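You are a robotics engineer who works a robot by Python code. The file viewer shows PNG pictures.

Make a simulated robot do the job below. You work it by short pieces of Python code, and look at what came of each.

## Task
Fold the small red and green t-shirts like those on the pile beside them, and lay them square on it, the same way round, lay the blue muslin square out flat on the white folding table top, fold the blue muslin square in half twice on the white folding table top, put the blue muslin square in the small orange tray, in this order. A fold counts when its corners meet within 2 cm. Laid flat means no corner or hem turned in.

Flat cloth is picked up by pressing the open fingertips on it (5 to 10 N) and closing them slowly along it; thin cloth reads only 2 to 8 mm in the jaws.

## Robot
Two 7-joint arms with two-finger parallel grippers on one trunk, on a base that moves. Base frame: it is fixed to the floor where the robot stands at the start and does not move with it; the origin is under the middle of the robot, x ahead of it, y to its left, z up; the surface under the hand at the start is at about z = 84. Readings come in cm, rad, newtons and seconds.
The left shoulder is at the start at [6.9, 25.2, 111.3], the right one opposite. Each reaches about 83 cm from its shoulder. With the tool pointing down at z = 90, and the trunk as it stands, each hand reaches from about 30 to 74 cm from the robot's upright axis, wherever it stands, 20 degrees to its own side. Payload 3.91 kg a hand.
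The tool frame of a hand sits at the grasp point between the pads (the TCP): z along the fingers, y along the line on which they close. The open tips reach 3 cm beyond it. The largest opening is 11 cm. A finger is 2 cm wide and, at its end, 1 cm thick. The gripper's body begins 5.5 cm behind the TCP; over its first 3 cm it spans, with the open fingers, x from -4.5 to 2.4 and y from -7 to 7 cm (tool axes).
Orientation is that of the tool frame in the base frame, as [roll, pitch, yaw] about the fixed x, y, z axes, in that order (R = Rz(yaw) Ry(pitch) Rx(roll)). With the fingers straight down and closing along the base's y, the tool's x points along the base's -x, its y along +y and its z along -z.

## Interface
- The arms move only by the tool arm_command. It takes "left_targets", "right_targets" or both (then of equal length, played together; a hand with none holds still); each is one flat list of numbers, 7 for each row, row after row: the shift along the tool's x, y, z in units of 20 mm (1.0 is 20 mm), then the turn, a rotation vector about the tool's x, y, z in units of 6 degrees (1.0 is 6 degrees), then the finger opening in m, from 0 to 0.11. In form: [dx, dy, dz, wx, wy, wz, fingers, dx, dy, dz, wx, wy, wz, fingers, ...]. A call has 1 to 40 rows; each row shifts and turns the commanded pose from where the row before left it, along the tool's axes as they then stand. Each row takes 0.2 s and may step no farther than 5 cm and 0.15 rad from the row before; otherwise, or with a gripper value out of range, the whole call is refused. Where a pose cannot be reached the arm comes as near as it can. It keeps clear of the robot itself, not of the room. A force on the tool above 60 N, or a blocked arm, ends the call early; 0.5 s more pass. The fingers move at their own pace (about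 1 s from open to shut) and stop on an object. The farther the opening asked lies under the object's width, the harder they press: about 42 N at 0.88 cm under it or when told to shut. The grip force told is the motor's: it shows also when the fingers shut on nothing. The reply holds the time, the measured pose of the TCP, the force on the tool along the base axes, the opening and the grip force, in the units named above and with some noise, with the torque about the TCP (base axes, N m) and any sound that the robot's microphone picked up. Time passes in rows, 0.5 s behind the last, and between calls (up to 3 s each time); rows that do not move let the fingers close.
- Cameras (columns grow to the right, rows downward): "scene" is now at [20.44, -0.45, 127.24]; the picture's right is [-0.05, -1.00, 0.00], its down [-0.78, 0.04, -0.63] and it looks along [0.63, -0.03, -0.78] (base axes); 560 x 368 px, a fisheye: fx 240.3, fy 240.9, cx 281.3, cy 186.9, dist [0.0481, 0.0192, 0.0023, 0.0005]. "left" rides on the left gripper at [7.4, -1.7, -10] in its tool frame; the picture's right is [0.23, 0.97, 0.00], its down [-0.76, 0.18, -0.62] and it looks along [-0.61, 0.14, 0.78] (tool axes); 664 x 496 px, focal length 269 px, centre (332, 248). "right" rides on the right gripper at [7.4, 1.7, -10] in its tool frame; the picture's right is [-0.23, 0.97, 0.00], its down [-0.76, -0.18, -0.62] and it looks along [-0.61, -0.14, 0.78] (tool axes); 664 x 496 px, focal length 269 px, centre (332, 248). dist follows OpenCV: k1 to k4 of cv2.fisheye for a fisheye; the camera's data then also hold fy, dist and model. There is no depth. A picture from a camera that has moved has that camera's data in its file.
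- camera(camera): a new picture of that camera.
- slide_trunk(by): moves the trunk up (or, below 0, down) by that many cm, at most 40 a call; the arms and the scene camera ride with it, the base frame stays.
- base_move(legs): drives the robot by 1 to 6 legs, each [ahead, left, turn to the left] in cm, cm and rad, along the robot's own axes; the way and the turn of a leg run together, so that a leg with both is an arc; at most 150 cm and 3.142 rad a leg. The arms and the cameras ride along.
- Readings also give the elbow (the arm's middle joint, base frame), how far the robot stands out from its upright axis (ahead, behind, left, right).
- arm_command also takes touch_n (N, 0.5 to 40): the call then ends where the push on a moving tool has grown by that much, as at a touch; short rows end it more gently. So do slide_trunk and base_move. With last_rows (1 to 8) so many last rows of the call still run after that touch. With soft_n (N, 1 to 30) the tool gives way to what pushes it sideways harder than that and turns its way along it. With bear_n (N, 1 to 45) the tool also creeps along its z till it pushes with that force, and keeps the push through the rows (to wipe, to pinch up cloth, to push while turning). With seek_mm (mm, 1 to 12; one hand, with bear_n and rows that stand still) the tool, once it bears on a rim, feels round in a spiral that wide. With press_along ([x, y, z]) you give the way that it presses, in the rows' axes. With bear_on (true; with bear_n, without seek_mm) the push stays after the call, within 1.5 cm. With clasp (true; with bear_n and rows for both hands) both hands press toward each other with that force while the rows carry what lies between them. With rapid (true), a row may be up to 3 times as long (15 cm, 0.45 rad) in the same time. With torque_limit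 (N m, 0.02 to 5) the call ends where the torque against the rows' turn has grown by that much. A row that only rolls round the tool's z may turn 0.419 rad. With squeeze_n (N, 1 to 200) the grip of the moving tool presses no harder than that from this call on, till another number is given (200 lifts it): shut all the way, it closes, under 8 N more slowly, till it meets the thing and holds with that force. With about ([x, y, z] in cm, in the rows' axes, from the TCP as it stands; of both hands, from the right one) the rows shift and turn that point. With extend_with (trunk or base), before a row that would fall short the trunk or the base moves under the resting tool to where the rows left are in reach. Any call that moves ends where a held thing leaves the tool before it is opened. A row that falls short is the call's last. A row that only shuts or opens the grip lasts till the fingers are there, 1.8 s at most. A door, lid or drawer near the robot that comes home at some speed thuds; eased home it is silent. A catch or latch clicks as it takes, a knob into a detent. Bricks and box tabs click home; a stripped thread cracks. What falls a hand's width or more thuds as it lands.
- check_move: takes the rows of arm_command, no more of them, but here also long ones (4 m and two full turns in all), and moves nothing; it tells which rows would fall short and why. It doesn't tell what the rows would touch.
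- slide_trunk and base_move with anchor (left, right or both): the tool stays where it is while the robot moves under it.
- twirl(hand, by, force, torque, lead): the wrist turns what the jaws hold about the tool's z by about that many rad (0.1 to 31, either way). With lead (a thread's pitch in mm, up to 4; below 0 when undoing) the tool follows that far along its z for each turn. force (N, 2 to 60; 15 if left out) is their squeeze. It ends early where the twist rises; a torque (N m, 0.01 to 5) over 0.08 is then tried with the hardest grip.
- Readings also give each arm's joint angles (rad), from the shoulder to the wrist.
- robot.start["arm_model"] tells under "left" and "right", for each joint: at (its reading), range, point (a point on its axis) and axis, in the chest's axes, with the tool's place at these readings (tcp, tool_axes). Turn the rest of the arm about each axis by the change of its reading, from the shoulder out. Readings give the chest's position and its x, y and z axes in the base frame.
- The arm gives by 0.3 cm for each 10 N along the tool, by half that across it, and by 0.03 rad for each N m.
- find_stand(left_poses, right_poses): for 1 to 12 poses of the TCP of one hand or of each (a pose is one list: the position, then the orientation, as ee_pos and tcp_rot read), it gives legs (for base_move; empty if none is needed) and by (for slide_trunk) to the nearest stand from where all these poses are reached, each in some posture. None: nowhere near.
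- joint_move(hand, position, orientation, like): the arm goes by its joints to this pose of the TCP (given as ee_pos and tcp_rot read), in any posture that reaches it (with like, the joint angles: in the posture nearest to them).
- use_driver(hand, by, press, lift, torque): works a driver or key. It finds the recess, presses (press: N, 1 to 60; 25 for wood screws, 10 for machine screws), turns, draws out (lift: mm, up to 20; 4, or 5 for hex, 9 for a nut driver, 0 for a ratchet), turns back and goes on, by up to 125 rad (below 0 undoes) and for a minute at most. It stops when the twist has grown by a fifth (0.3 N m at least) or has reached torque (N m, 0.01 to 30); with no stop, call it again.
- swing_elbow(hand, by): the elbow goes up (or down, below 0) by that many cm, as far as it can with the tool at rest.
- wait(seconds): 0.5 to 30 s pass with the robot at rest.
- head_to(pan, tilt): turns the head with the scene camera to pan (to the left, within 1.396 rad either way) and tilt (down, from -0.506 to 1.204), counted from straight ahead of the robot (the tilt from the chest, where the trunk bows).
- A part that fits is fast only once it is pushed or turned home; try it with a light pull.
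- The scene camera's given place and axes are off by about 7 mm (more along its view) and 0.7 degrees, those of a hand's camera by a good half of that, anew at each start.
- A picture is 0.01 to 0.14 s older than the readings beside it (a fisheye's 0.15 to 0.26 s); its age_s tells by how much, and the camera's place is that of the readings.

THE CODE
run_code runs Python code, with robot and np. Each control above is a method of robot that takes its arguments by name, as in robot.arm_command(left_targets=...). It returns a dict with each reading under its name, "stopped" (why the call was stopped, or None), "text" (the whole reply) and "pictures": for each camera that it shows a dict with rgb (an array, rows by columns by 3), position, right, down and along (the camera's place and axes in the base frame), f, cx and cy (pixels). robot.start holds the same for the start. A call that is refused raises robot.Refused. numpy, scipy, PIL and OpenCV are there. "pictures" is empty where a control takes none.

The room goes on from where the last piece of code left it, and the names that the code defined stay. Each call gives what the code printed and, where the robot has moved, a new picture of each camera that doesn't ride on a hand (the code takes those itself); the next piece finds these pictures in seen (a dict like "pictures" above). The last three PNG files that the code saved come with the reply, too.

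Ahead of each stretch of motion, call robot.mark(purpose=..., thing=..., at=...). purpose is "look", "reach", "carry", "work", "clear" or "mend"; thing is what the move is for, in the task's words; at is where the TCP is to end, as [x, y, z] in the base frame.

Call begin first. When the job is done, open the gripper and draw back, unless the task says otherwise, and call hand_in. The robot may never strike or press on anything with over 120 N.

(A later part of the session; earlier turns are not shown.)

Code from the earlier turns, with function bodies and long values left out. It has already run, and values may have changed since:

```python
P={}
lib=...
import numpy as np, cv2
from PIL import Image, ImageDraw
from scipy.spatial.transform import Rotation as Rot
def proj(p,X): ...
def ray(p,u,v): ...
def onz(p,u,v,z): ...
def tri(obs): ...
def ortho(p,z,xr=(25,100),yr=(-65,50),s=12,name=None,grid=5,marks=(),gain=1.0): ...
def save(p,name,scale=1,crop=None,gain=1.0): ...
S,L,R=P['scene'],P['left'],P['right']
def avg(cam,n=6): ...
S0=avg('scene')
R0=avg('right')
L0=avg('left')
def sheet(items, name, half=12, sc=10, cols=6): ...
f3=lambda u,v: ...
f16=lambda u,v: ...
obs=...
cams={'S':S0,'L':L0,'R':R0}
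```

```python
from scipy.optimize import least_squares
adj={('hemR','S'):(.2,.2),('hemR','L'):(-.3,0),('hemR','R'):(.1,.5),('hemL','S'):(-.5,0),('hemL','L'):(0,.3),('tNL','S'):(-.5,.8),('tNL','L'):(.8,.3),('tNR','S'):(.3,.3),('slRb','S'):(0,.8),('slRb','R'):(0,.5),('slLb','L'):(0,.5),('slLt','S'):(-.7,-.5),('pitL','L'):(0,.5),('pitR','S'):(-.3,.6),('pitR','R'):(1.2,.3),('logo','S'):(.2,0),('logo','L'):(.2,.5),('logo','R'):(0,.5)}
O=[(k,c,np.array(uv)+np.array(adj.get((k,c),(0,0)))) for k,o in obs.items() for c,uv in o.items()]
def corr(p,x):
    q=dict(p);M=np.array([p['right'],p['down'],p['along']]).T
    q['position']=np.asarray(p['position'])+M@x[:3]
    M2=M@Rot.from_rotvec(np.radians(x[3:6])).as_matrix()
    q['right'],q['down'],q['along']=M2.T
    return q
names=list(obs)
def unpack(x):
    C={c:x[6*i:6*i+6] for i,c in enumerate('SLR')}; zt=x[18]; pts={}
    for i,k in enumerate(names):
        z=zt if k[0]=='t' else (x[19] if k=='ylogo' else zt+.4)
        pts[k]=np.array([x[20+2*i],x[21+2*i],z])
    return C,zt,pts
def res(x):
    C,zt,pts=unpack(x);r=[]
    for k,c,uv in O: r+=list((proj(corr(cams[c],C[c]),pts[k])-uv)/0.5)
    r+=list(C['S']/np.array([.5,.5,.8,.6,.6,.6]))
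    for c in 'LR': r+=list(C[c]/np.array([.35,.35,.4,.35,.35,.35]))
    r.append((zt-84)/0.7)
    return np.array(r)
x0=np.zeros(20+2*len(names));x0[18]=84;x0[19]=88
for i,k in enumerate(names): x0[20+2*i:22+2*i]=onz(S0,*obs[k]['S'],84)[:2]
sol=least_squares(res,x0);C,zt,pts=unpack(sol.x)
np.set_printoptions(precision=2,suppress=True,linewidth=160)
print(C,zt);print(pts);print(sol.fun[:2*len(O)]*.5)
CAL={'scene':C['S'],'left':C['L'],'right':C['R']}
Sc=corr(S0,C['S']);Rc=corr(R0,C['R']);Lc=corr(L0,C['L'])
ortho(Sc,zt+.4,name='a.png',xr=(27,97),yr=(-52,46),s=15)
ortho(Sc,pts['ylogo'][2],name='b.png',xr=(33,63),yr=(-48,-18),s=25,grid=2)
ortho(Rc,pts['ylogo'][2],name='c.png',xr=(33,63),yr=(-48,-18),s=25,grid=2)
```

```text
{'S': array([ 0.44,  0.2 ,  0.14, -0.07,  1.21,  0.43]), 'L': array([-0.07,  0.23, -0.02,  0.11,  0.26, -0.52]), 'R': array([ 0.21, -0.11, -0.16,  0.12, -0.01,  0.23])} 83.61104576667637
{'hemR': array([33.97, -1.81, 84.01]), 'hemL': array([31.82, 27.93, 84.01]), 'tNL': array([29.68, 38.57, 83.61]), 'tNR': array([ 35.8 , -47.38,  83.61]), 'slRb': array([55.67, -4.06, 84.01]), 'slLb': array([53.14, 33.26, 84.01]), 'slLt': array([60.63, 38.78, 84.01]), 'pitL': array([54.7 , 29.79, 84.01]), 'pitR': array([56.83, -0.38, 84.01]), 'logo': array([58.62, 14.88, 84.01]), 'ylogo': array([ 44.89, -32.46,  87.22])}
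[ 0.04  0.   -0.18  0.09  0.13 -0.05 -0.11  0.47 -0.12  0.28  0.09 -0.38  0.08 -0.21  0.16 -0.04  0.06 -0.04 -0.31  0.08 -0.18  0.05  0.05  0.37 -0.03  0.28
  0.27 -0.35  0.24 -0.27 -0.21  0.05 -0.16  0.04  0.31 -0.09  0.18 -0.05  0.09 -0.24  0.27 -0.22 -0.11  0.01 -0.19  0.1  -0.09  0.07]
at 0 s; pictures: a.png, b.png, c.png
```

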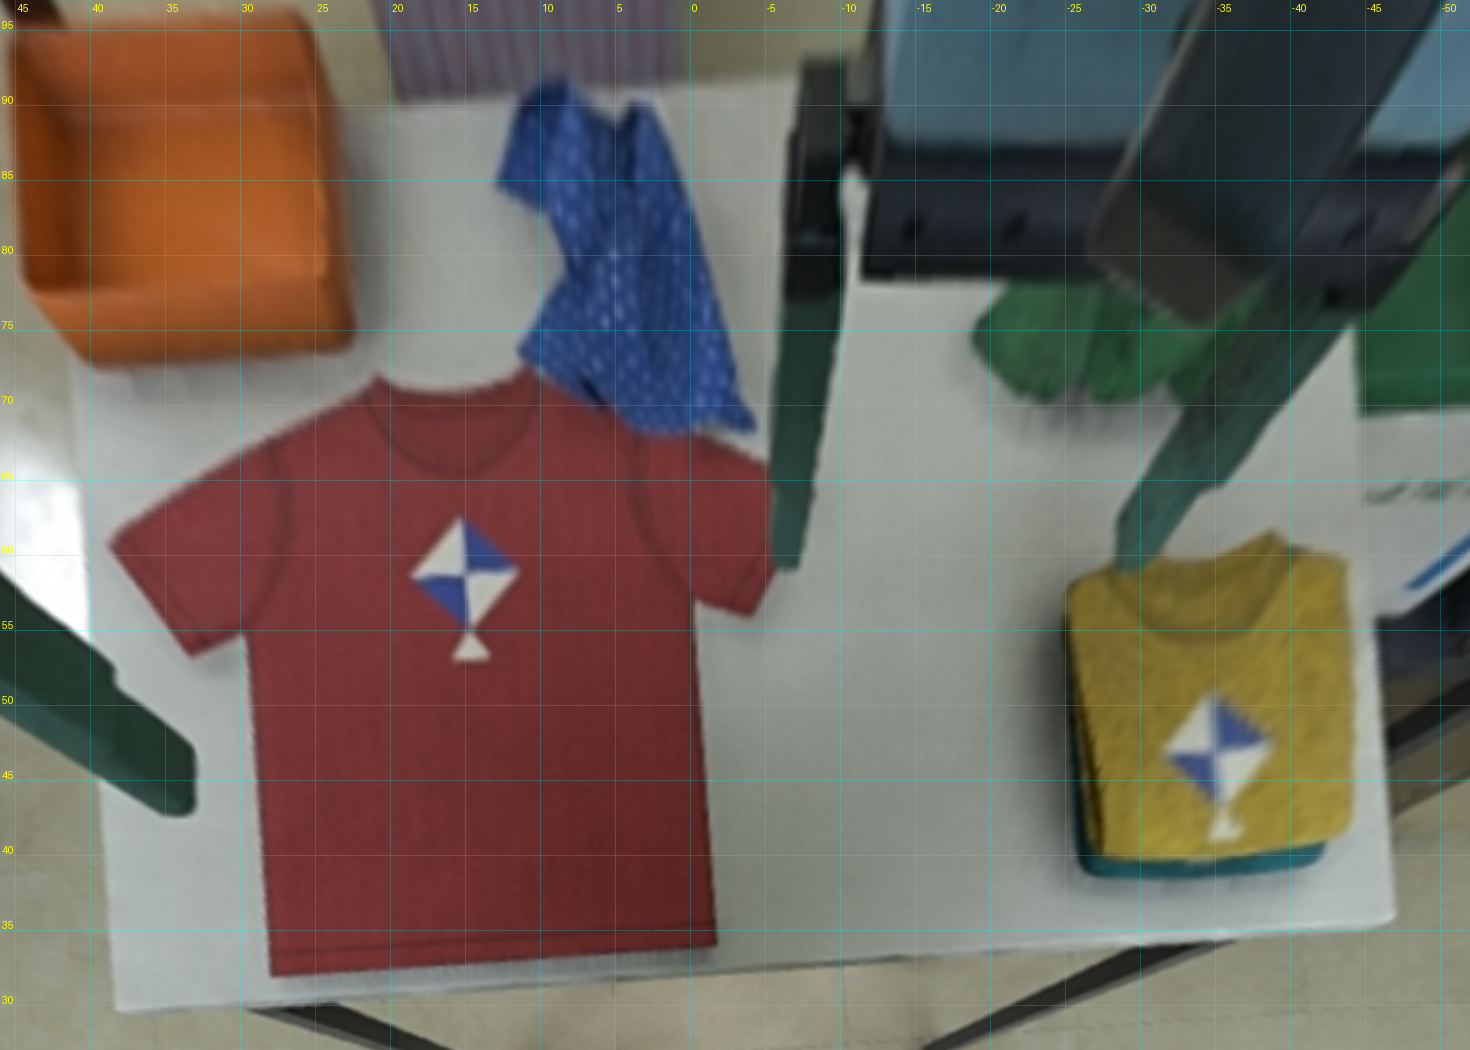

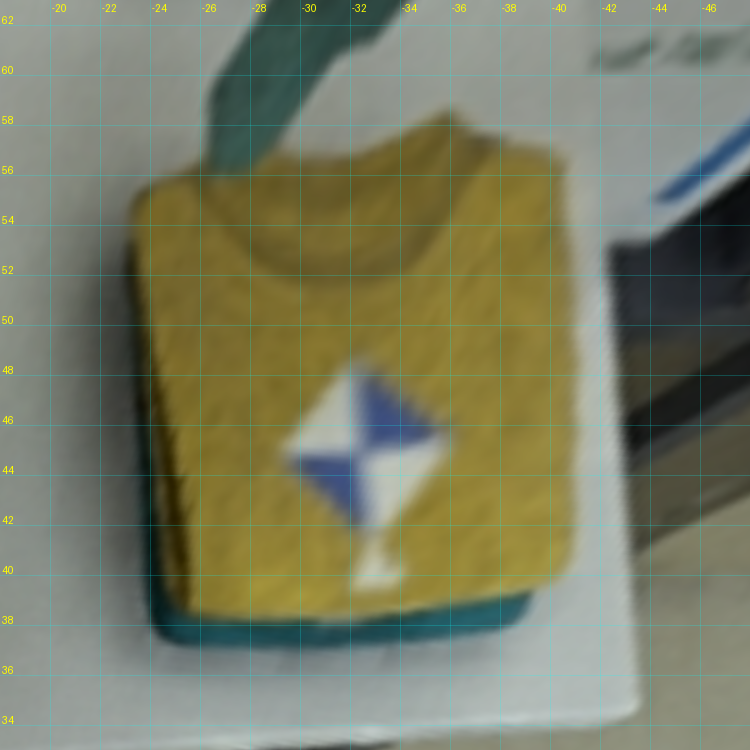

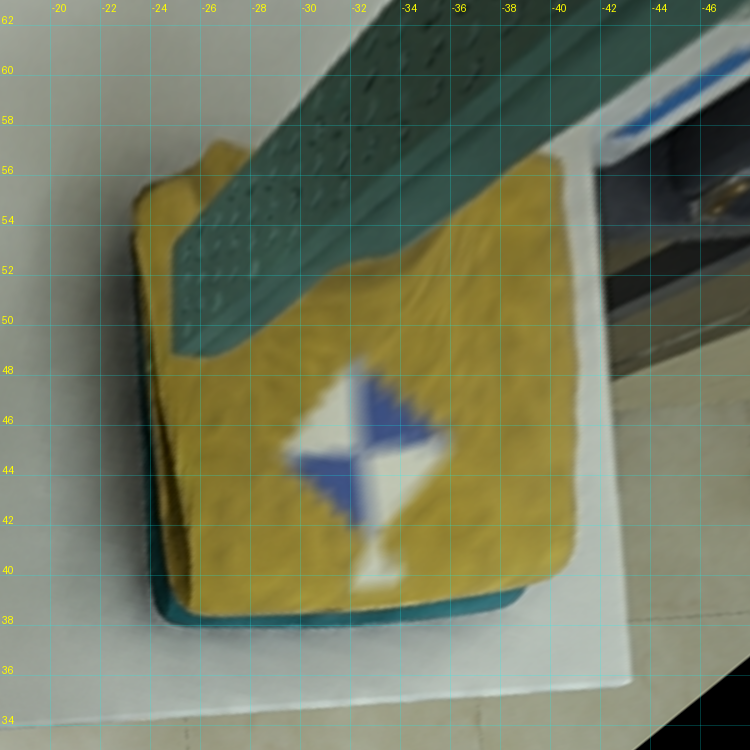

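```python
lib2 = r'''
from scipy.interpolate import CubicSpline, PchipInterpolator
from scipy.spatial.transform import Slerp
TA=np.radians(4.07); T0=np.array([29.68,38.57])
EU=np.array([np.cos(TA),np.sin(TA),0]);EV=np.array([-np.sin(TA),np.cos(TA),0]);EZ=np.array([0,0,1.])
def W(u,v,z): return np.array([T0[0],T0[1],0])+u*EU+v*EV+z*EZ
def UV(p): d=np.array([p[0]-T0[0],p[1]-T0[1],0]); return np.array([d@EU,d@EV])
RD=Rot.from_matrix(np.diag([-1.,1,-1]))
def ori(yaw=0,tu=0,tv=0):
    # yaw (deg) relative to the table; fingers lean toward +u by tu, toward +v by tv (deg)
    rv=np.radians(-tu)*EV+np.radians(tv)*EU
    return Rot.from_rotvec(rv)*Rot.from_euler('z',np.radians(yaw)+TA)*RD
ST={}
def upd(r):
    for k,v in r.items():
        if k not in('pictures','text'): ST[k]=v
    return r
def cur(h): return np.array(ST[h+'_ee_pos'],float),Rot.from_euler('xyz',ST[h+'_tcp_rot'])
def rows(start,poses):
    p,R=start;out=[]
    for q,Q,g in poses:
        d=R.inv().apply(np.asarray(q)-p)/2.;w=(R.inv()*Q).as_rotvec()/np.radians(6)
        out+=[*map(float,d),*map(float,w),float(np.clip(g/100,0,.11))];p,R=np.asarray(q),Q
    return out
def rep(r):
    s='t=%.1f stop=%s'%(r.get('time',-1),r.get('stopped'))
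    for h in('left','right'):
        if h+'_ee_pos' in r:
            p=np.array(r[h+'_ee_pos']);s+='\n %s pos %s uv %s F %s open %.2f grip %.0f elbow %s'%(h[0],p,UV(p),np.array(r[h+'_force']),r[h+'_opening'],r[h+'_grasp_force'],np.array(r[h+'_elbow']))
    s+='\n base %s chest %s'%(r.get('robot x, y, heading'),r.get('chest position'))
    for k in r:
        if 'sound' in k or 'heard' in k: s+='\n %s %s'%(k,r[k])
    print(s)
def pic(c,n=1):
    p=avg(c,n) if n>1 else robot.camera(camera=c)['pictures'][c]
    return corr(p,CAL[c])
def tortho(p,z,ur=(-5,65),vr=(-90,4),s=14,name='a.png',grid=5,marks=(),gain=1.0,lines=()):
    H=int((ur[1]-ur[0])*s);Wd=int((vr[1]-vr[0])*s)
    us=ur[1]-(np.arange(H)+.5)/s; vs=vr[1]-(np.arange(Wd)+.5)/s
    X=W(0,0,z)+us[:,None,None]*EU+vs[None,:,None]*EV
    uv=proj(p,X).astype(np.float32)
    im=cv2.remap(p['rgb'],uv[...,0],uv[...,1],cv2.INTER_CUBIC)
    if gain!=1: im=np.clip(im*float(gain),0,255).astype(np.uint8)
    if name is None: return im
    I=Image.fromarray(im);D=ImageDraw.Draw(I,'RGBA')
    if grid:
        for x in np.arange(np.ceil(ur[0]/grid)*grid,ur[1],grid):
            r=(ur[1]-x)*s;D.line([(0,r),(Wd,r)],fill=(0,255,255,45));D.text((2,r-11),'%g'%x,fill=(255,255,0,255))
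        for y in np.arange(np.ceil(vr[0]/grid)*grid,vr[1],grid):
            c=(vr[1]-y)*s;D.line([(c,0),(c,H)],fill=(0,255,255,45));D.text((c+2,2),'%g'%y,fill=(255,255,0,255))
    for m in marks:
        c=(vr[1]-m[1])*s;r=(ur[1]-m[0])*s;D.ellipse([c-3,r-3,c+3,r+3],outline=(255,0,255,255),width=2)
    for l in lines:
        D.line([((vr[1]-m[1])*s,(ur[1]-m[0])*s) for m in l],fill=(255,0,255,200))
    I.save(name);return im
'''
open('lib2.py','w').write(lib2); exec(lib2)
upd(robot.start)
def chk(L=None,R=None,shift=(0,0,0)):
    # emulate a base shift (dx,dy,dyaw) from the present stand
    bx,by,bh=ST['robot x, y, heading'];c=np.array([bx,by,0]);Q=Rot.from_euler('z',-shift[2])
    f=lambda P:[(c+Q.apply(np.asarray(p)-c-np.array([shift[0],shift[1],0])),Q*o,g) for p,o,g in P]
    a={}
    if L: a['left_targets']=rows(cur('left'),f(L))
    if R: a['right_targets']=rows(cur('right'),f(R))
    return robot.check_move(**a)
r=chk(R=[(W(37,-44,95),ori(0),4),(W(37,-44,86.6),ori(0),4),(W(48,-52,90),ori(0),4)])
print(r)
pose=lambda p,o:[*map(float,p),*map(float,o.as_euler('xyz'))]
print(robot.find_stand(right_poses=[pose(W(37,-44,86.6),ori(0)),pose(W(48,-52,90),ori(0))]))
print(robot.find_stand(left_poses=[pose(W(38,-14,86.6),ori(-90)),pose(W(4,-19,86.6),ori(-90))],right_poses=[pose(W(38,-37,86.6),ori(90)),pose(W(4,-42,86.6),ori(90))]))
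```

```text
{'stopped': None, 'text': 'right hand would fall short: row 1, 2, 3 (row 1: the arm is stretched; short by 2.9 cm and 0.0 rad; no clear posture reaches the last pose from here; it does with the base 20.0 cm ahead and 0.0 to the left; with extend_with the robot looks for a place from which the rows are in reach)', 'right hand would fall short': 'row 1, 2, 3 (row 1: the arm is stretched; short by 2.9 cm and 0.0 rad; no clear posture reaches the last pose from here; it does with the base 20.0 cm ahead and 0.0 to the left; with extend_with the robot looks for a place from which the rows are in reach)', 'pictures': {}}
{'stopped': None, 'text': 'legs: [[22.5, 7.5, 0.0]]\nby: 0.0', 'legs': [[22.5, 7.5, 0.0]], 'by': 0.0, 'pictures': {}}
{'stopped': None, 'text': 'legs: [[15.0, 7.5, 0.0]]\nby: 10.0', 'legs': [[15.0, 7.5, 0.0]], 'by': 10.0, 'pictures': {}}
at 0 s; pictures: scene
```

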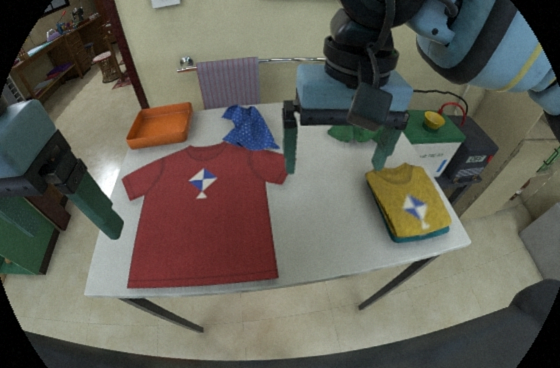

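```python
def ok(h,P):
    r=robot.check_move(**{h+'_targets':rows(cur(h),P)})
    return r
def short(r,h): return r.get(h+' hand would fall short')
for yaw in (0,-90,90):
    print('left yaw',yaw)
    for y in (35,20,10,0,-10,-20):
        s=''
        for x in (16,20,24,28,32,56,60,64,68,72):
            o=Rot.from_euler('z',np.radians(yaw))*RD
            r=ok('left',[(np.array([40,20,100.]),o,4),(np.array([x,y,87.]),o,4)])
            t=short(r,'left'); s+=' %d:%s'%(x,'ok' if not t else '--')
        print(y,s)
print(r['text'])
```

```text
left yaw 0
35  16:-- 20:-- 24:-- 28:-- 32:ok 56:ok 60:ok 64:ok 68:-- 72:--
20  16:-- 20:-- 24:-- 28:-- 32:ok 56:ok 60:-- 64:-- 68:-- 72:--
10  16:-- 20:-- 24:-- 28:-- 32:-- 56:-- 60:-- 64:-- 68:-- 72:--
0  16:-- 20:-- 24:-- 28:-- 32:-- 56:-- 60:-- 64:-- 68:-- 72:--
-10  16:-- 20:-- 24:-- 28:-- 32:-- 56:-- 60:-- 64:-- 68:-- 72:--
-20  16:-- 20:-- 24:-- 28:-- 32:-- 56:-- 60:-- 64:-- 68:-- 72:--
left yaw -90
35  16:-- 20:-- 24:-- 28:-- 32:ok 56:ok 60:ok 64:ok 68:-- 72:--
20  16:-- 20:-- 24:-- 28:-- 32:ok 56:ok 60:-- 64:-- 68:-- 72:--
10  16:-- 20:-- 24:-- 28:-- 32:-- 56:-- 60:-- 64:-- 68:-- 72:--
0  16:-- 20:-- 24:-- 28:-- 32:-- 56:-- 60:-- 64:-- 68:-- 72:--
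-10  16:-- 20:-- 24:-- 28:-- 32:-- 56:-- 60:-- 64:-- 68:-- 72:--
-20  16:-- 20:-- 24:-- 28:-- 32:-- 56:-- 60:-- 64:-- 68:-- 72:--
left yaw 90
35  16:-- 20:-- 24:-- 28:-- 32:ok 56:ok 60:ok 64:ok 68:-- 72:--
20  16:-- 20:-- 24:-- 28:-- 32:-- 56:ok 60:-- 64:-- 68:-- 72:--
10  16:-- 20:-- 24:-- 28:-- 32:-- 56:-- 60:-- 64:-- 68:-- 72:--
0  16:-- 20:-- 24:-- 28:-- 32:-- 56:-- 60:-- 64:-- 68:-- 72:--
-10  16:-- 20:-- 24:-- 28:-- 32:-- 56:-- 60:-- 64:-- 68:-- 72:--
-20  16:-- 20:-- 24:-- 28:-- 32:-- 56:-- 60:-- 64:-- 68:-- 72:--
left hand would fall short: row 2 (row 2: joint 2 at its end (1 is at the shoulder); short by 42.2 cm and 0.0 rad; no clear posture reaches the last pose from here; it does with the base 14.1 cm ahead and -14.1 to the left and the trunk moved by -15.0; with extend_with the robot looks for a place from which the rows are in reach)
at 0 s; pictures: scene
```

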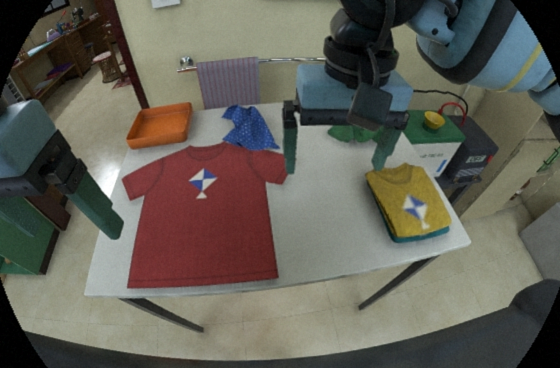

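```python
for x,y in [(56,10),(60,20),(40,0),(28,20),(40,-10)]:
    r=ok('left',[(np.array([40,20,100.]),RD,4),(np.array([x,y,87.]),RD,4)]);print('L',x,y,r['text'])
for x,y in [(56,-10),(64,-20),(40,0),(28,-20),(24,-20),(40,10),(35,20),(55,15)]:
    r=ok('right',[(np.array([x,y,87.]),RD,4)]);print('R',x,y,r['text'])
lib3=r'''
AM=robot.start['arm_model']
def fk_chest(h,q):
    m=AM[h];Rm=np.eye(3);t=np.zeros(3);pts=[];axs=[]
    for i in range(7):
        a=np.array(m['axis'][i]);a=a/np.linalg.norm(a);p=np.array(m['point'][i])
        pts.append(Rm@p+t);axs.append(Rm@a)
        Q=Rot.from_rotvec(a*(q[i]-m['at'][i])).as_matrix()
        t=Rm@(p-Q@p)+t;Rm=Rm@Q
    return Rm@np.array(m['tcp'])+t,Rm@np.array(m['tool_axes']).T,np.array(pts),np.array(axs)
def chest():
    return np.array(ST['chest position'],float),np.array(ST['chest axes'],float).T
def fk(h,q,ch=None):
    c,M=ch or chest();p,Rm,pts,axs=fk_chest(h,q)
    return M@p+c,M@Rm,pts@M.T+c,axs@M.T
def ik(h,p,o,q0,ch=None,it=60,center=0.0):
    q=np.array(q0,float);rg=np.array(AM[h]['range']);Rt=o.as_matrix()
    for i in range(it):
        P,Rm,pts,axs=fk(h,q,ch)
        e=np.r_[(p-P)/30,Rot.from_matrix(Rt@Rm.T).as_rotvec()]
        J=np.r_[np.cross(axs,P-pts).T/30,axs.T]
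        Ji=J.T@np.linalg.inv(J@J.T+1e-3*np.eye(6))
        dq=Ji@e
        if center and i<it-8:
            n=(q-rg.mean(1))/(rg[:,1]-rg[:,0])*2
            dq+=(np.eye(7)-Ji@J)@(-center*n**5)
        q=np.clip(q+dq*min(1,.4/max(abs(dq).max(),1e-9)),rg[:,0],rg[:,1])
        if not center and np.linalg.norm(e)<1e-4:break
    P,Rm,pts,axs=fk(h,q,ch)
    return q,np.linalg.norm(p-P),np.linalg.norm(Rot.from_matrix(Rt@Rm.T).as_rotvec()),pts
'''
open('lib3.py','w').write(lib3); exec(lib3)
print(fk('left',ST['left_joint angles']));print(fk('right',ST['right_joint angles']))
rng=np.random.default_rng(0)
for h in ('left',):
    rg=np.array(AM[h]['range']);sols=[]
    for i in range(60):
        q,e,er,pts=ik(h,np.array([45,12,87.]),RD,rng.uniform(rg[:,0],rg[:,1]),center=.3)
        if e<.2 and er<.02: sols.append((q.round(1),pts[3].round(0)))
    seen_=set()
    for q,el in sols:
        k=tuple((q/0.5).round())
        if k not in seen_: seen_.add(k);print(q,el)
```

```text
L 56 10 left hand would fall short: row 2 (row 2: joint 2 at its end (1 is at the shoulder); short by 8.0 cm and 0.0 rad; another posture of the arm reaches the last pose; with extend_with the robot looks for a place from which the rows are in reach)
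L 60 20 left hand would fall short: row 2 (row 2: joint 1, 2 at its end (1 is at the shoulder); short by 1.3 cm and 0.0 rad; another posture of the arm reaches the last pose; with extend_with the robot looks for a place from which the rows are in reach)
L 40 0 left hand would fall short: row 2 (row 2: joint 2 at its end (1 is at the shoulder); short by 12.3 cm and 0.0 rad; the last pose is in reach with the trunk moved by 5.0 cm; with extend_with the robot looks for a place from which the rows are in reach)
L 28 20 left hand would fall short: row 2 (row 2: joint 4 at its end (1 is at the shoulder); short by 5.6 cm and 0.0 rad; the last pose is in reach with the trunk moved by 10.0 cm; with extend_with the robot looks for a place from which the rows are in reach)
L 40 -10 left hand would fall short: row 2 (row 2: joint 2 at its end (1 is at the shoulder); short by 22.2 cm and 0.0 rad; the last pose is in reach with the trunk moved by 5.0 cm; with extend_with the robot looks for a place from which the rows are in reach)
R 56 -10 every row is in reach
R 64 -20 every row is in reach
R 40 0 every row is in reach
R 28 -20 right hand would fall short: row 1 (row 1: joint 4 at its end (1 is at the shoulder); short by 6.2 cm and 0.0 rad; the last pose is in reach with the trunk moved by 10.0 cm; with extend_with the robot looks for a place from which the rows are in reach)
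R 24 -20 right hand would fall short: row 1 (row 1: joint 4 at its end (1 is at the shoulder); short by 10.8 cm and 0.0 rad; the last pose is in reach with the trunk moved by 10.0 cm; with extend_with the robot looks for a place from which the rows are in reach)
R 40 10 every row is in reach
R 35 20 right hand would fall short: row 1 (row 1: the arm would meet the robot's body; short by 4.5 cm and 0.0 rad; no clear posture reaches the last pose from here; it does with the base 0.0 cm ahead and 10.0 to the left; it does with the tool turned by [0.192, 0.192, 0.0] rad about the base axes; with extend_with the robot looks for a place from which the rows are in reach)
R 55 15 right hand would fall short: row 1 (row 1: the arm would meet the robot's body; short by 3.1 cm and 0.0 rad; no clear posture reaches the last pose from here; it does with the base 10.0 cm ahead and 0.0 to the left; it does with the tool turned by [0.192, -0.192, 0.0] rad about the base axes; with extend_with the robot looks for a place from which the rows are in reach)
(array([ 30.55,  19.43, 112.29]), array([[-1.  ,  0.01,  0.  ],
       [ 0.01,  1.  ,  0.01],
       [-0.  ,  0.01, -1.  ]]), array([[  6.85,  18.19, 111.28],
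       [  6.85,  25.19, 111.28],
       [  8.87,  31.98, 118.3 ],
       [ 15.81,  46.12, 135.75],
       [ 21.83,  37.79, 135.85],
       [ 30.47,  19.32, 131.29],
       [ 30.5 ,  19.36, 125.79]]), array([[ 0.  , -1.  ,  0.  ],
       [ 0.96,  0.  , -0.28],
       [-0.2 , -0.68, -0.7 ],
       [ 0.64,  0.45, -0.62],
       [-0.41,  0.88,  0.22],
       [-0.91, -0.42, -0.01],
       [-0.  , -0.01,  1.  ]]))
(array([ 41.97, -10.13, 107.47]), array([[-1.  ,  0.01, -0.01],
       [ 0.01,  1.  , -0.  ],
       [ 0.01, -0.  , -1.  ]]), array([[  6.85, -18.21, 111.28],
       [  6.85, -25.21, 111.28],
       [ 14.9 , -30.36, 114.19],
       [ 35.05, -39.78, 121.72],
       [ 39.18, -30.64, 123.97],
       [ 42.11, -10.11, 126.47],
       [ 42.07, -10.11, 120.98]]), array([[ 0.  , -1.  ,  0.  ],
       [ 0.34,  0.  , -0.94],
       [ 0.81, -0.51,  0.29],
       [-0.37, -0.06,  0.93],
       [ 0.14,  0.98,  0.12],
       [-0.99,  0.14,  0.01],
       [-0.01, -0.  , -1.  ]]))
[ 2.   0.6 -1.7  2.  -1.6  1.4 -1.8] [ 36.  41. 110.]
[ 2.   0.6 -1.6  2.   1.5 -1.5  1.4] [ 36.  41. 108.]
at 0 s; pictures: scene
```

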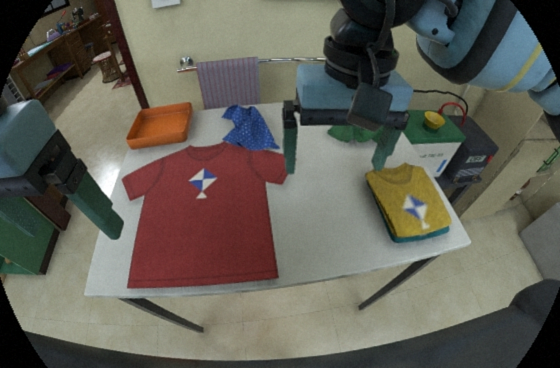

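```python
pL=np.array([40,25,106.]);oL=ori(-90)
q,e,er,pts=ik('left',pL,oL,[2.2,0.7,-1.6,2.0,1.6,-1.5,0],center=.2);print(q,e,er,pts[3])
robot.mark(purpose='reach',thing='red t-shirt',at=pL.tolist())
r=upd(robot.joint_move(hand='left',position=pL.tolist(),orientation=oL.as_euler('xyz').tolist(),like=q.tolist()));rep(r);print(r['text'])
L1=pic('left');save(L1,'a.png',1.8)
```

```text
[ 2.38  1.   -1.47  2.15  1.91 -1.77 -0.31] 2.6822400070865448e-14 3.238606631862405e-16 [ 26.2   51.65 117.81]
t=5.3 stop=None
 l pos [ 40.01  25.01 106.02] uv [  9.34 -14.26] F [-0.1 -0.1  0.1] open 11.00 grip 0 elbow [ 25.59  51.7  119.32]
 r pos [ 41.97 -10.14 107.48] uv [  8.8  -49.46] F [-0.1 -0.4  0. ] open 11.00 grip 0 elbow [ 35.   -39.79 121.79]
 base [0.16, -0.12, 0.001] chest [5.1, -0.02, 112.24]
time: 5.3
left_ee_pos: [40.01, 25.01, 106.02]
left_tcp_rot: [-3.138, 0.0, 1.641]
left_force: [-0.1, -0.1, 0.1]
left_moment: [0.01, -0.01, 0.0]
left_opening: 11.0
left_grasp_force: 0.0
left_joint angles: [2.48, 1.005, -1.587, 2.145, 1.937, -1.724, -0.333]
left_elbow: [25.59, 51.7, 119.32]
right_ee_pos: [41.97, -10.14, 107.48]
right_tcp_rot: [-3.14, -0.007, 3.135]
right_force: [-0.1, -0.4, 0.0]
right_moment: [0.05, -0.02, 0.0]
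right_opening: 11.0
right_grasp_force: 0.0
right_joint angles: [2.426, 0.541, -1.506, 1.937, -1.192, 1.689, -1.707]
right_elbow: [35.0, -39.79, 121.79]
trunk travel left (down, up): [-37.7, 13.7]
robot x, y, heading: [0.16, -0.12, 0.001]
stands out: [47.0, 30.0, 58.0, 46.0]
chest position: [5.1, -0.02, 112.24]
chest axes: [[0.8763, 0.0001, -0.4818], [0.0, 1.0, 0.0001], [0.4818, -0.0001, 0.8763]]
head pan, tilt: [-0.054, 0.89]
at 5 s; pictures: scene, a.png
```

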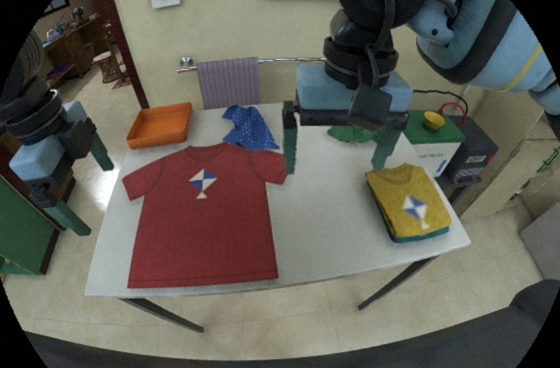

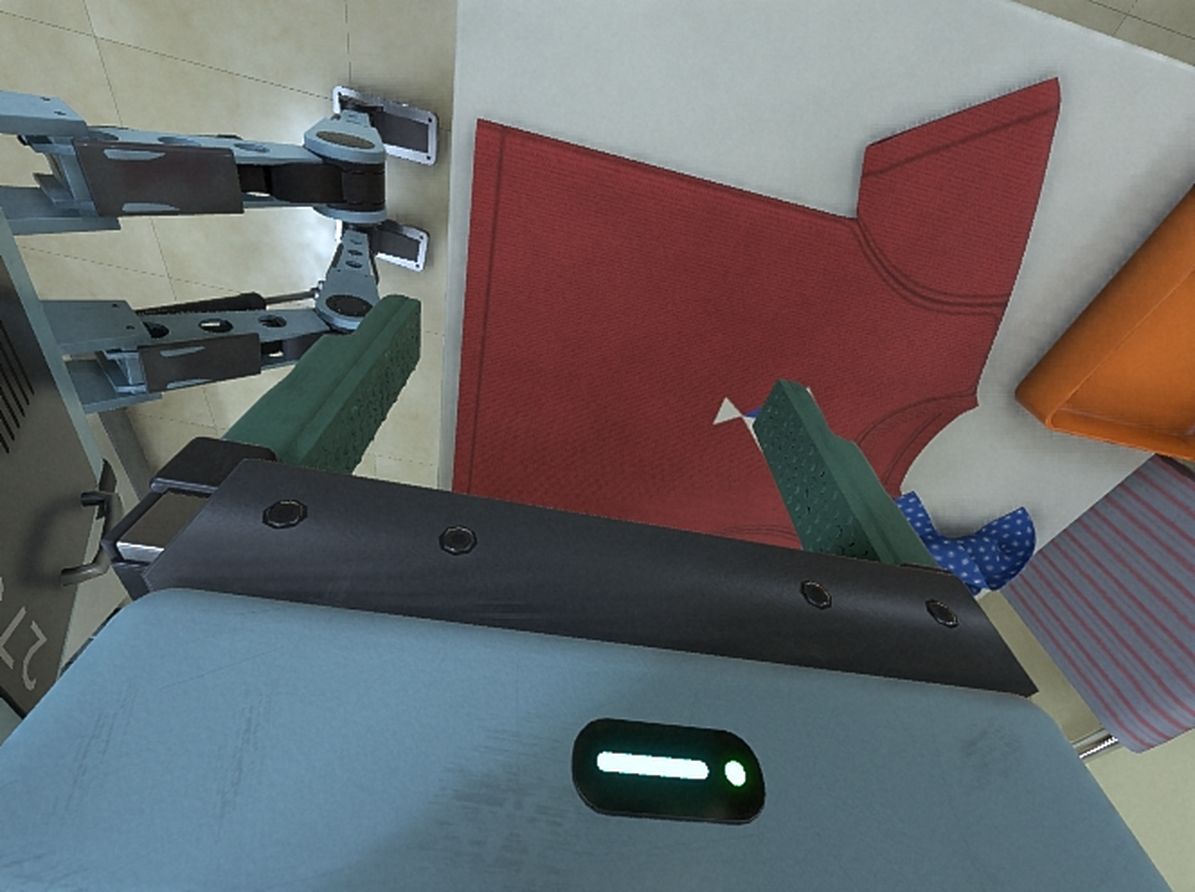

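```python
def ony(p,u,v,y):
    d=ray(p,u,v);o=p['position'];return o+d*(y-o[1])/d[1]
print('toe L',onz(L1,437/1.8,130/1.8,0),'toe R',onz(L1,430/1.8,250/1.8,0))
for y in (9,12): print('knee L',ony(L1,385/1.8,190/1.8,y),'knee R',ony(L1,378/1.8,300/1.8,-y))
for y in (0,-10,10): print('torso edge',ony(L1,20/1.8,250/1.8,y),ony(L1,100/1.8,480/1.8,y),ony(L1,115/1.8,500/1.8,y))
def base_now():
    bx,by,bh=ST['robot x, y, heading'];return np.array([bx,by,0.]),bh
def chk(L=None,R=None,stand=None):
    c,bh=base_now()
    if stand is None: f=lambda P:P
    else:
        b=W(stand[0],stand[1],0);Q=Rot.from_euler('z',bh-(TA+np.radians(stand[2])))
        f=lambda P:[(c+Q.apply(np.asarray(p)-b),Q*o,g) for p,o,g in P]
    a={}
    if L: a['left_targets']=rows(cur('left'),f(L))
    if R: a['right_targets']=rows(cur('right'),f(R))
    return robot.check_move(**a)['text']
print(UV(base_now()[0]))
ZT=83.6; Z=ZT+3
def tip(u,v,z,o,g=3): # pose from fingertip point
    return (W(u,v,z)-3*o.apply([0,0,1.]),o,g)
for ub in (-25,-27):
  st=(ub,-25,0);print('stand',st)
  print('muslin',chk(R=[tip(36,-45,95,ori(0,15)),tip(36,-45,ZT,ori(0,15)),tip(48,-52,ZT+2,ori(0,30))],stand=st))
  for yr in (-90,70):
    print('flip',yr,chk(L=[tip(37,-14,90,ori(-90)),tip(37,-14,ZT,ori(-90)),tip(40,-20,105,ori(-90,20)),tip(42,-23,123,ori(-90,45)),tip(25,-23,100,ori(-90,30)),tip(6,-23,ZT+1,ori(-90,0))],
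                   R=[tip(37,-37.5,90,ori(yr)),tip(37,-37.5,ZT,ori(yr)),tip(40,-43,105,ori(yr,20)),tip(42,-47,123,ori(yr,45)),tip(25,-47,100,ori(yr,30)),tip(6,-47,ZT+1,ori(yr,0))],stand=st))
```

```text
toe L [ 9.4  11.77  0.  ] toe R [ 10.4  -12.51   0.  ]
knee L [12.64  9.   39.26] knee R [11.74 -9.   37.64]
knee L [15.9  12.   49.28] knee R [  9.85 -12.    31.89]
torso edge [-13.66   0.    65.89] [11.74  0.   91.69] [13.59  0.   93.06]
torso edge [-29.69 -10.    50.16] [  3.63 -10.    84.01] [  6.07 -10.    85.81]
torso edge [ 2.37 10.   81.62] [19.84 10.   99.37] [ 21.12  10.   100.31]
[-32.19 -36.5 ]
stand (-25, -25, 0)
muslin every row is in reach
flip -90 right hand would fall short: row 6 (row 6: joint 4 at its end (1 is at the shoulder); short by 2.4 cm and 0.052 rad; the last pose is in reach with the trunk moved by 5.0 cm; with extend_with the robot looks for a place from which the rows are in reach)
flip 70 right hand would fall short: row 1, 2, 3, 4, 5, 6 (row 1: joint 7 at its end (1 is at the shoulder); short by 6.7 cm and 0.332 rad; the last pose is in reach with the trunk moved by 5.0 cm; with extend_with the robot looks for a place from which the rows are in reach)
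stand (-27, -25, 0)
muslin every row is in reach
flip -90 every row is in reach
flip 70 right hand would fall short: row 1, 2, 3, 4, 5 (row 1: joint 7 at its end (1 is at the shoulder); short by 7.8 cm and 0.367 rad; another posture of the arm reaches the last pose; with extend_with the robot looks for a place from which the rows are in reach)
at 5 s; pictures: scene
```

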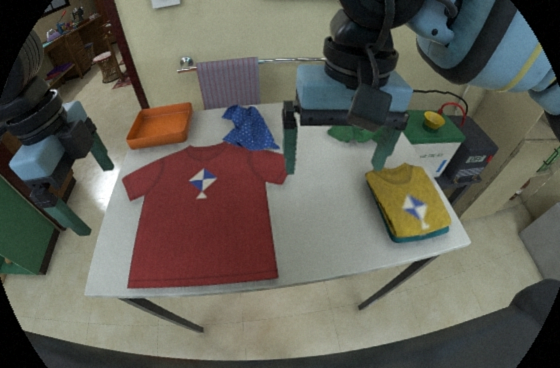

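```python
c=-35
def lean(yaw,a):  # lean about the closing axis, toward the hand's 'front' (away from its camera)
    y=np.radians(yaw);return ori(yaw,a*np.cos(y),a*np.sin(y))
for st in [(-27,-23,0),(-27,-20,0),(-25,-23,-10),(-27,-25,0)]:
  for yl,al in((-45,25),(0,25),(-25,30)):
    print(st,yl,'Lfold',chk(L=[tip(40.5,c+13.5,92,lean(yl,al)),tip(40.5,c+13.5,ZT,lean(yl,al)),tip(40.5,c+8,ZT+6,lean(yl,al)),tip(40.5,c+2,ZT+1,lean(yl,al))],
        R=[tip(14,c+22,92,ori(13)),tip(14,c+22,ZT,ori(13)),tip(14,c+8,ZT+13,ori(0)),tip(14,c-6,ZT+1,ori(0,0,15))],stand=st)[:150])
for st in [(-27,-35,0),(-27,-45,0)]:
    print(st,'half',chk(L=[tip(40.5,c+6.5,92,lean(-45,25)),tip(40.5,c+6.5,ZT,lean(-45,25)),tip(23,c+6.5,ZT+17,ori(-45,0,-15)),tip(5,c+6.5,ZT+2,ori(-45,0,-15))],
       R=[tip(40.5,c-6.5,92,lean(45,25)),tip(40.5,c-6.5,ZT,lean(45,25)),tip(23,c-6.5,ZT+17,ori(45,0,15)),tip(5,c-6.5,ZT+2,ori(45,0,15))],stand=st))
```

```text
(-27, -23, 0) -45 Lfold every row is in reach
(-27, -23, 0) 0 Lfold left hand would fall short: row 4 (row 4: the arm would meet the robot's body; short by 1.0 cm and 0.0 rad; the last pose is in reach with the trunk m
(-27, -23, 0) -25 Lfold every row is in reach
(-27, -20, 0) -45 Lfold every row is in reach
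(-27, -20, 0) 0 Lfold left hand would fall short: row 4 (row 4: the arm would meet the robot's body; short by 4.9 cm and 0.0 rad; no clear posture reaches the last pose fro
(-27, -20, 0) -25 Lfold every row is in reach
(-25, -23, -10) -45 Lfold every row is in reach
(-25, -23, -10) 0 Lfold every row is in reach
(-25, -23, -10) -25 Lfold every row is in reach
(-27, -25, 0) -45 Lfold every row is in reach
(-27, -25, 0) 0 Lfold every row is in reach
(-27, -25, 0) -25 Lfold every row is in reach
(-27, -35, 0) half right hand would fall short: row 1, 2 (row 1: joint 7 at its end (1 is at the shoulder); short by 0.7 cm and 0.017 rad; another posture of the arm reaches the last pose; with extend_with the robot looks for a place from which the rows are in reach)
(-27, -45, 0) half every row is in reach
at 5 s; pictures: scene
```

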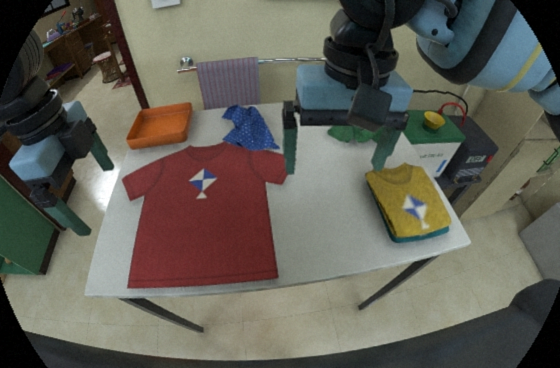

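```python
def goto_stand(u,v,hd=0,**k):
    c,bh=base_now();d=Rot.from_euler('z',-bh).apply(W(u,v,0)-c)
    dh=TA+np.radians(hd)-bh
    r=upd(robot.base_move(legs=[[float(d[0]),float(d[1]),float(dh)]],**k));rep(r);print('stand',UV(base_now()[0]),np.degrees(base_now()[1]-TA));return r
pR,oR,_=tip(29,-47,97,ori(0,12))
robot.mark(purpose='reach',thing='blue muslin square',at=pR.tolist())
goto_stand(-27,-25)
q,e,er,pts=ik('right',pR,oR,[2.2,0.5,-1.6,1.3,1.7,-1.5,1.4],center=.2);print(q,e,er,pts[3])
S1=pic('scene',4);tortho(S1,84)
```

```text
t=7.4 stop=None
 l pos [ 42.19  39.82 106.02] uv [12.57  0.36] F [-0.1  0.1  0.1] open 11.00 grip 0 elbow [ 25.98  65.4  119.29]
 r pos [ 46.47   4.85 107.5 ] uv [ 14.35 -34.83] F [-0.2  0.  -0.2] open 11.00 grip 0 elbow [ 41.51 -25.2  121.8 ]
 base [3.8, 12.31, 0.065] chest [9.03, 12.55, 112.25]
stand [-27.68 -24.36] -0.3457743316496494
[ 2.2   0.76 -1.53  1.74  1.51 -1.56  0.97] 2.930988785010413e-14 3.279238975653943e-16 [ 39.67 -31.56 114.76]
at 7 s; pictures: scene, a.png
```

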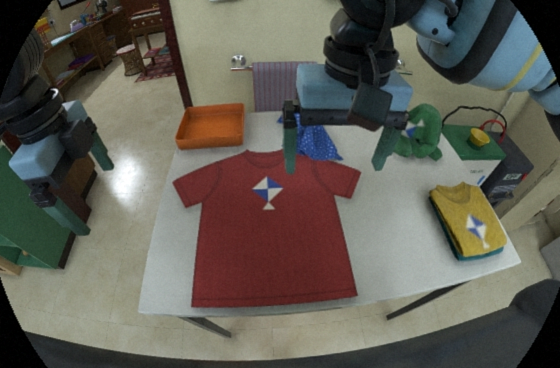

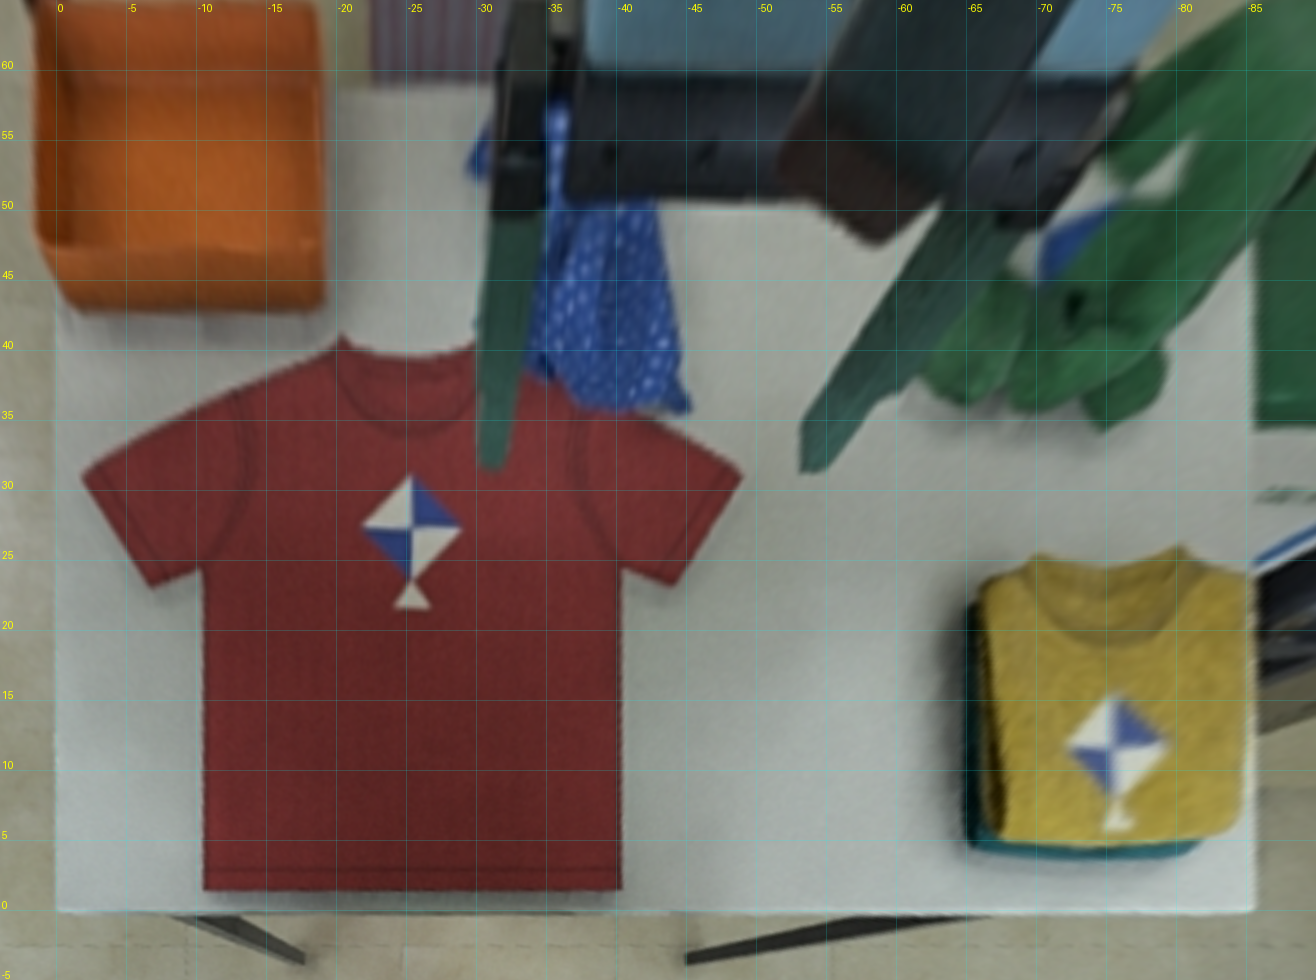

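```python
r=upd(robot.joint_move(hand='right',position=pR.tolist(),orientation=oR.as_euler('xyz').tolist(),like=q.tolist()));rep(r);print(r['right_joint angles'])
R1=pic('right',2);save(R1,'a.png',1.8)
tortho(R1,84,ur=(20,62),vr=(-65,-20),s=24,name='b.png')
S1=pic('scene',4);save(S1,'c.png',6,crop=(260,70,480,190))
```

```text
t=13.1 stop=None
 l pos [ 42.18  39.79 106.04] uv [12.56  0.33] F [-0.2  0.   0.1] open 11.00 grip 0 elbow [ 25.98  65.4  119.29]
 r pos [61.32 -6.32 99.94] uv [ 28.37 -47.02] F [ 0.  -0.1 -0.1] open 11.00 grip 0 elbow [ 39.79 -31.5  113.72]
 base [3.81, 12.33, 0.065] chest [9.02, 12.53, 112.3]
[2.15, 0.761, -1.461, 1.738, 1.484, -1.6, 0.969]
at 13 s; pictures: scene, a.png, b.png, c.png
```

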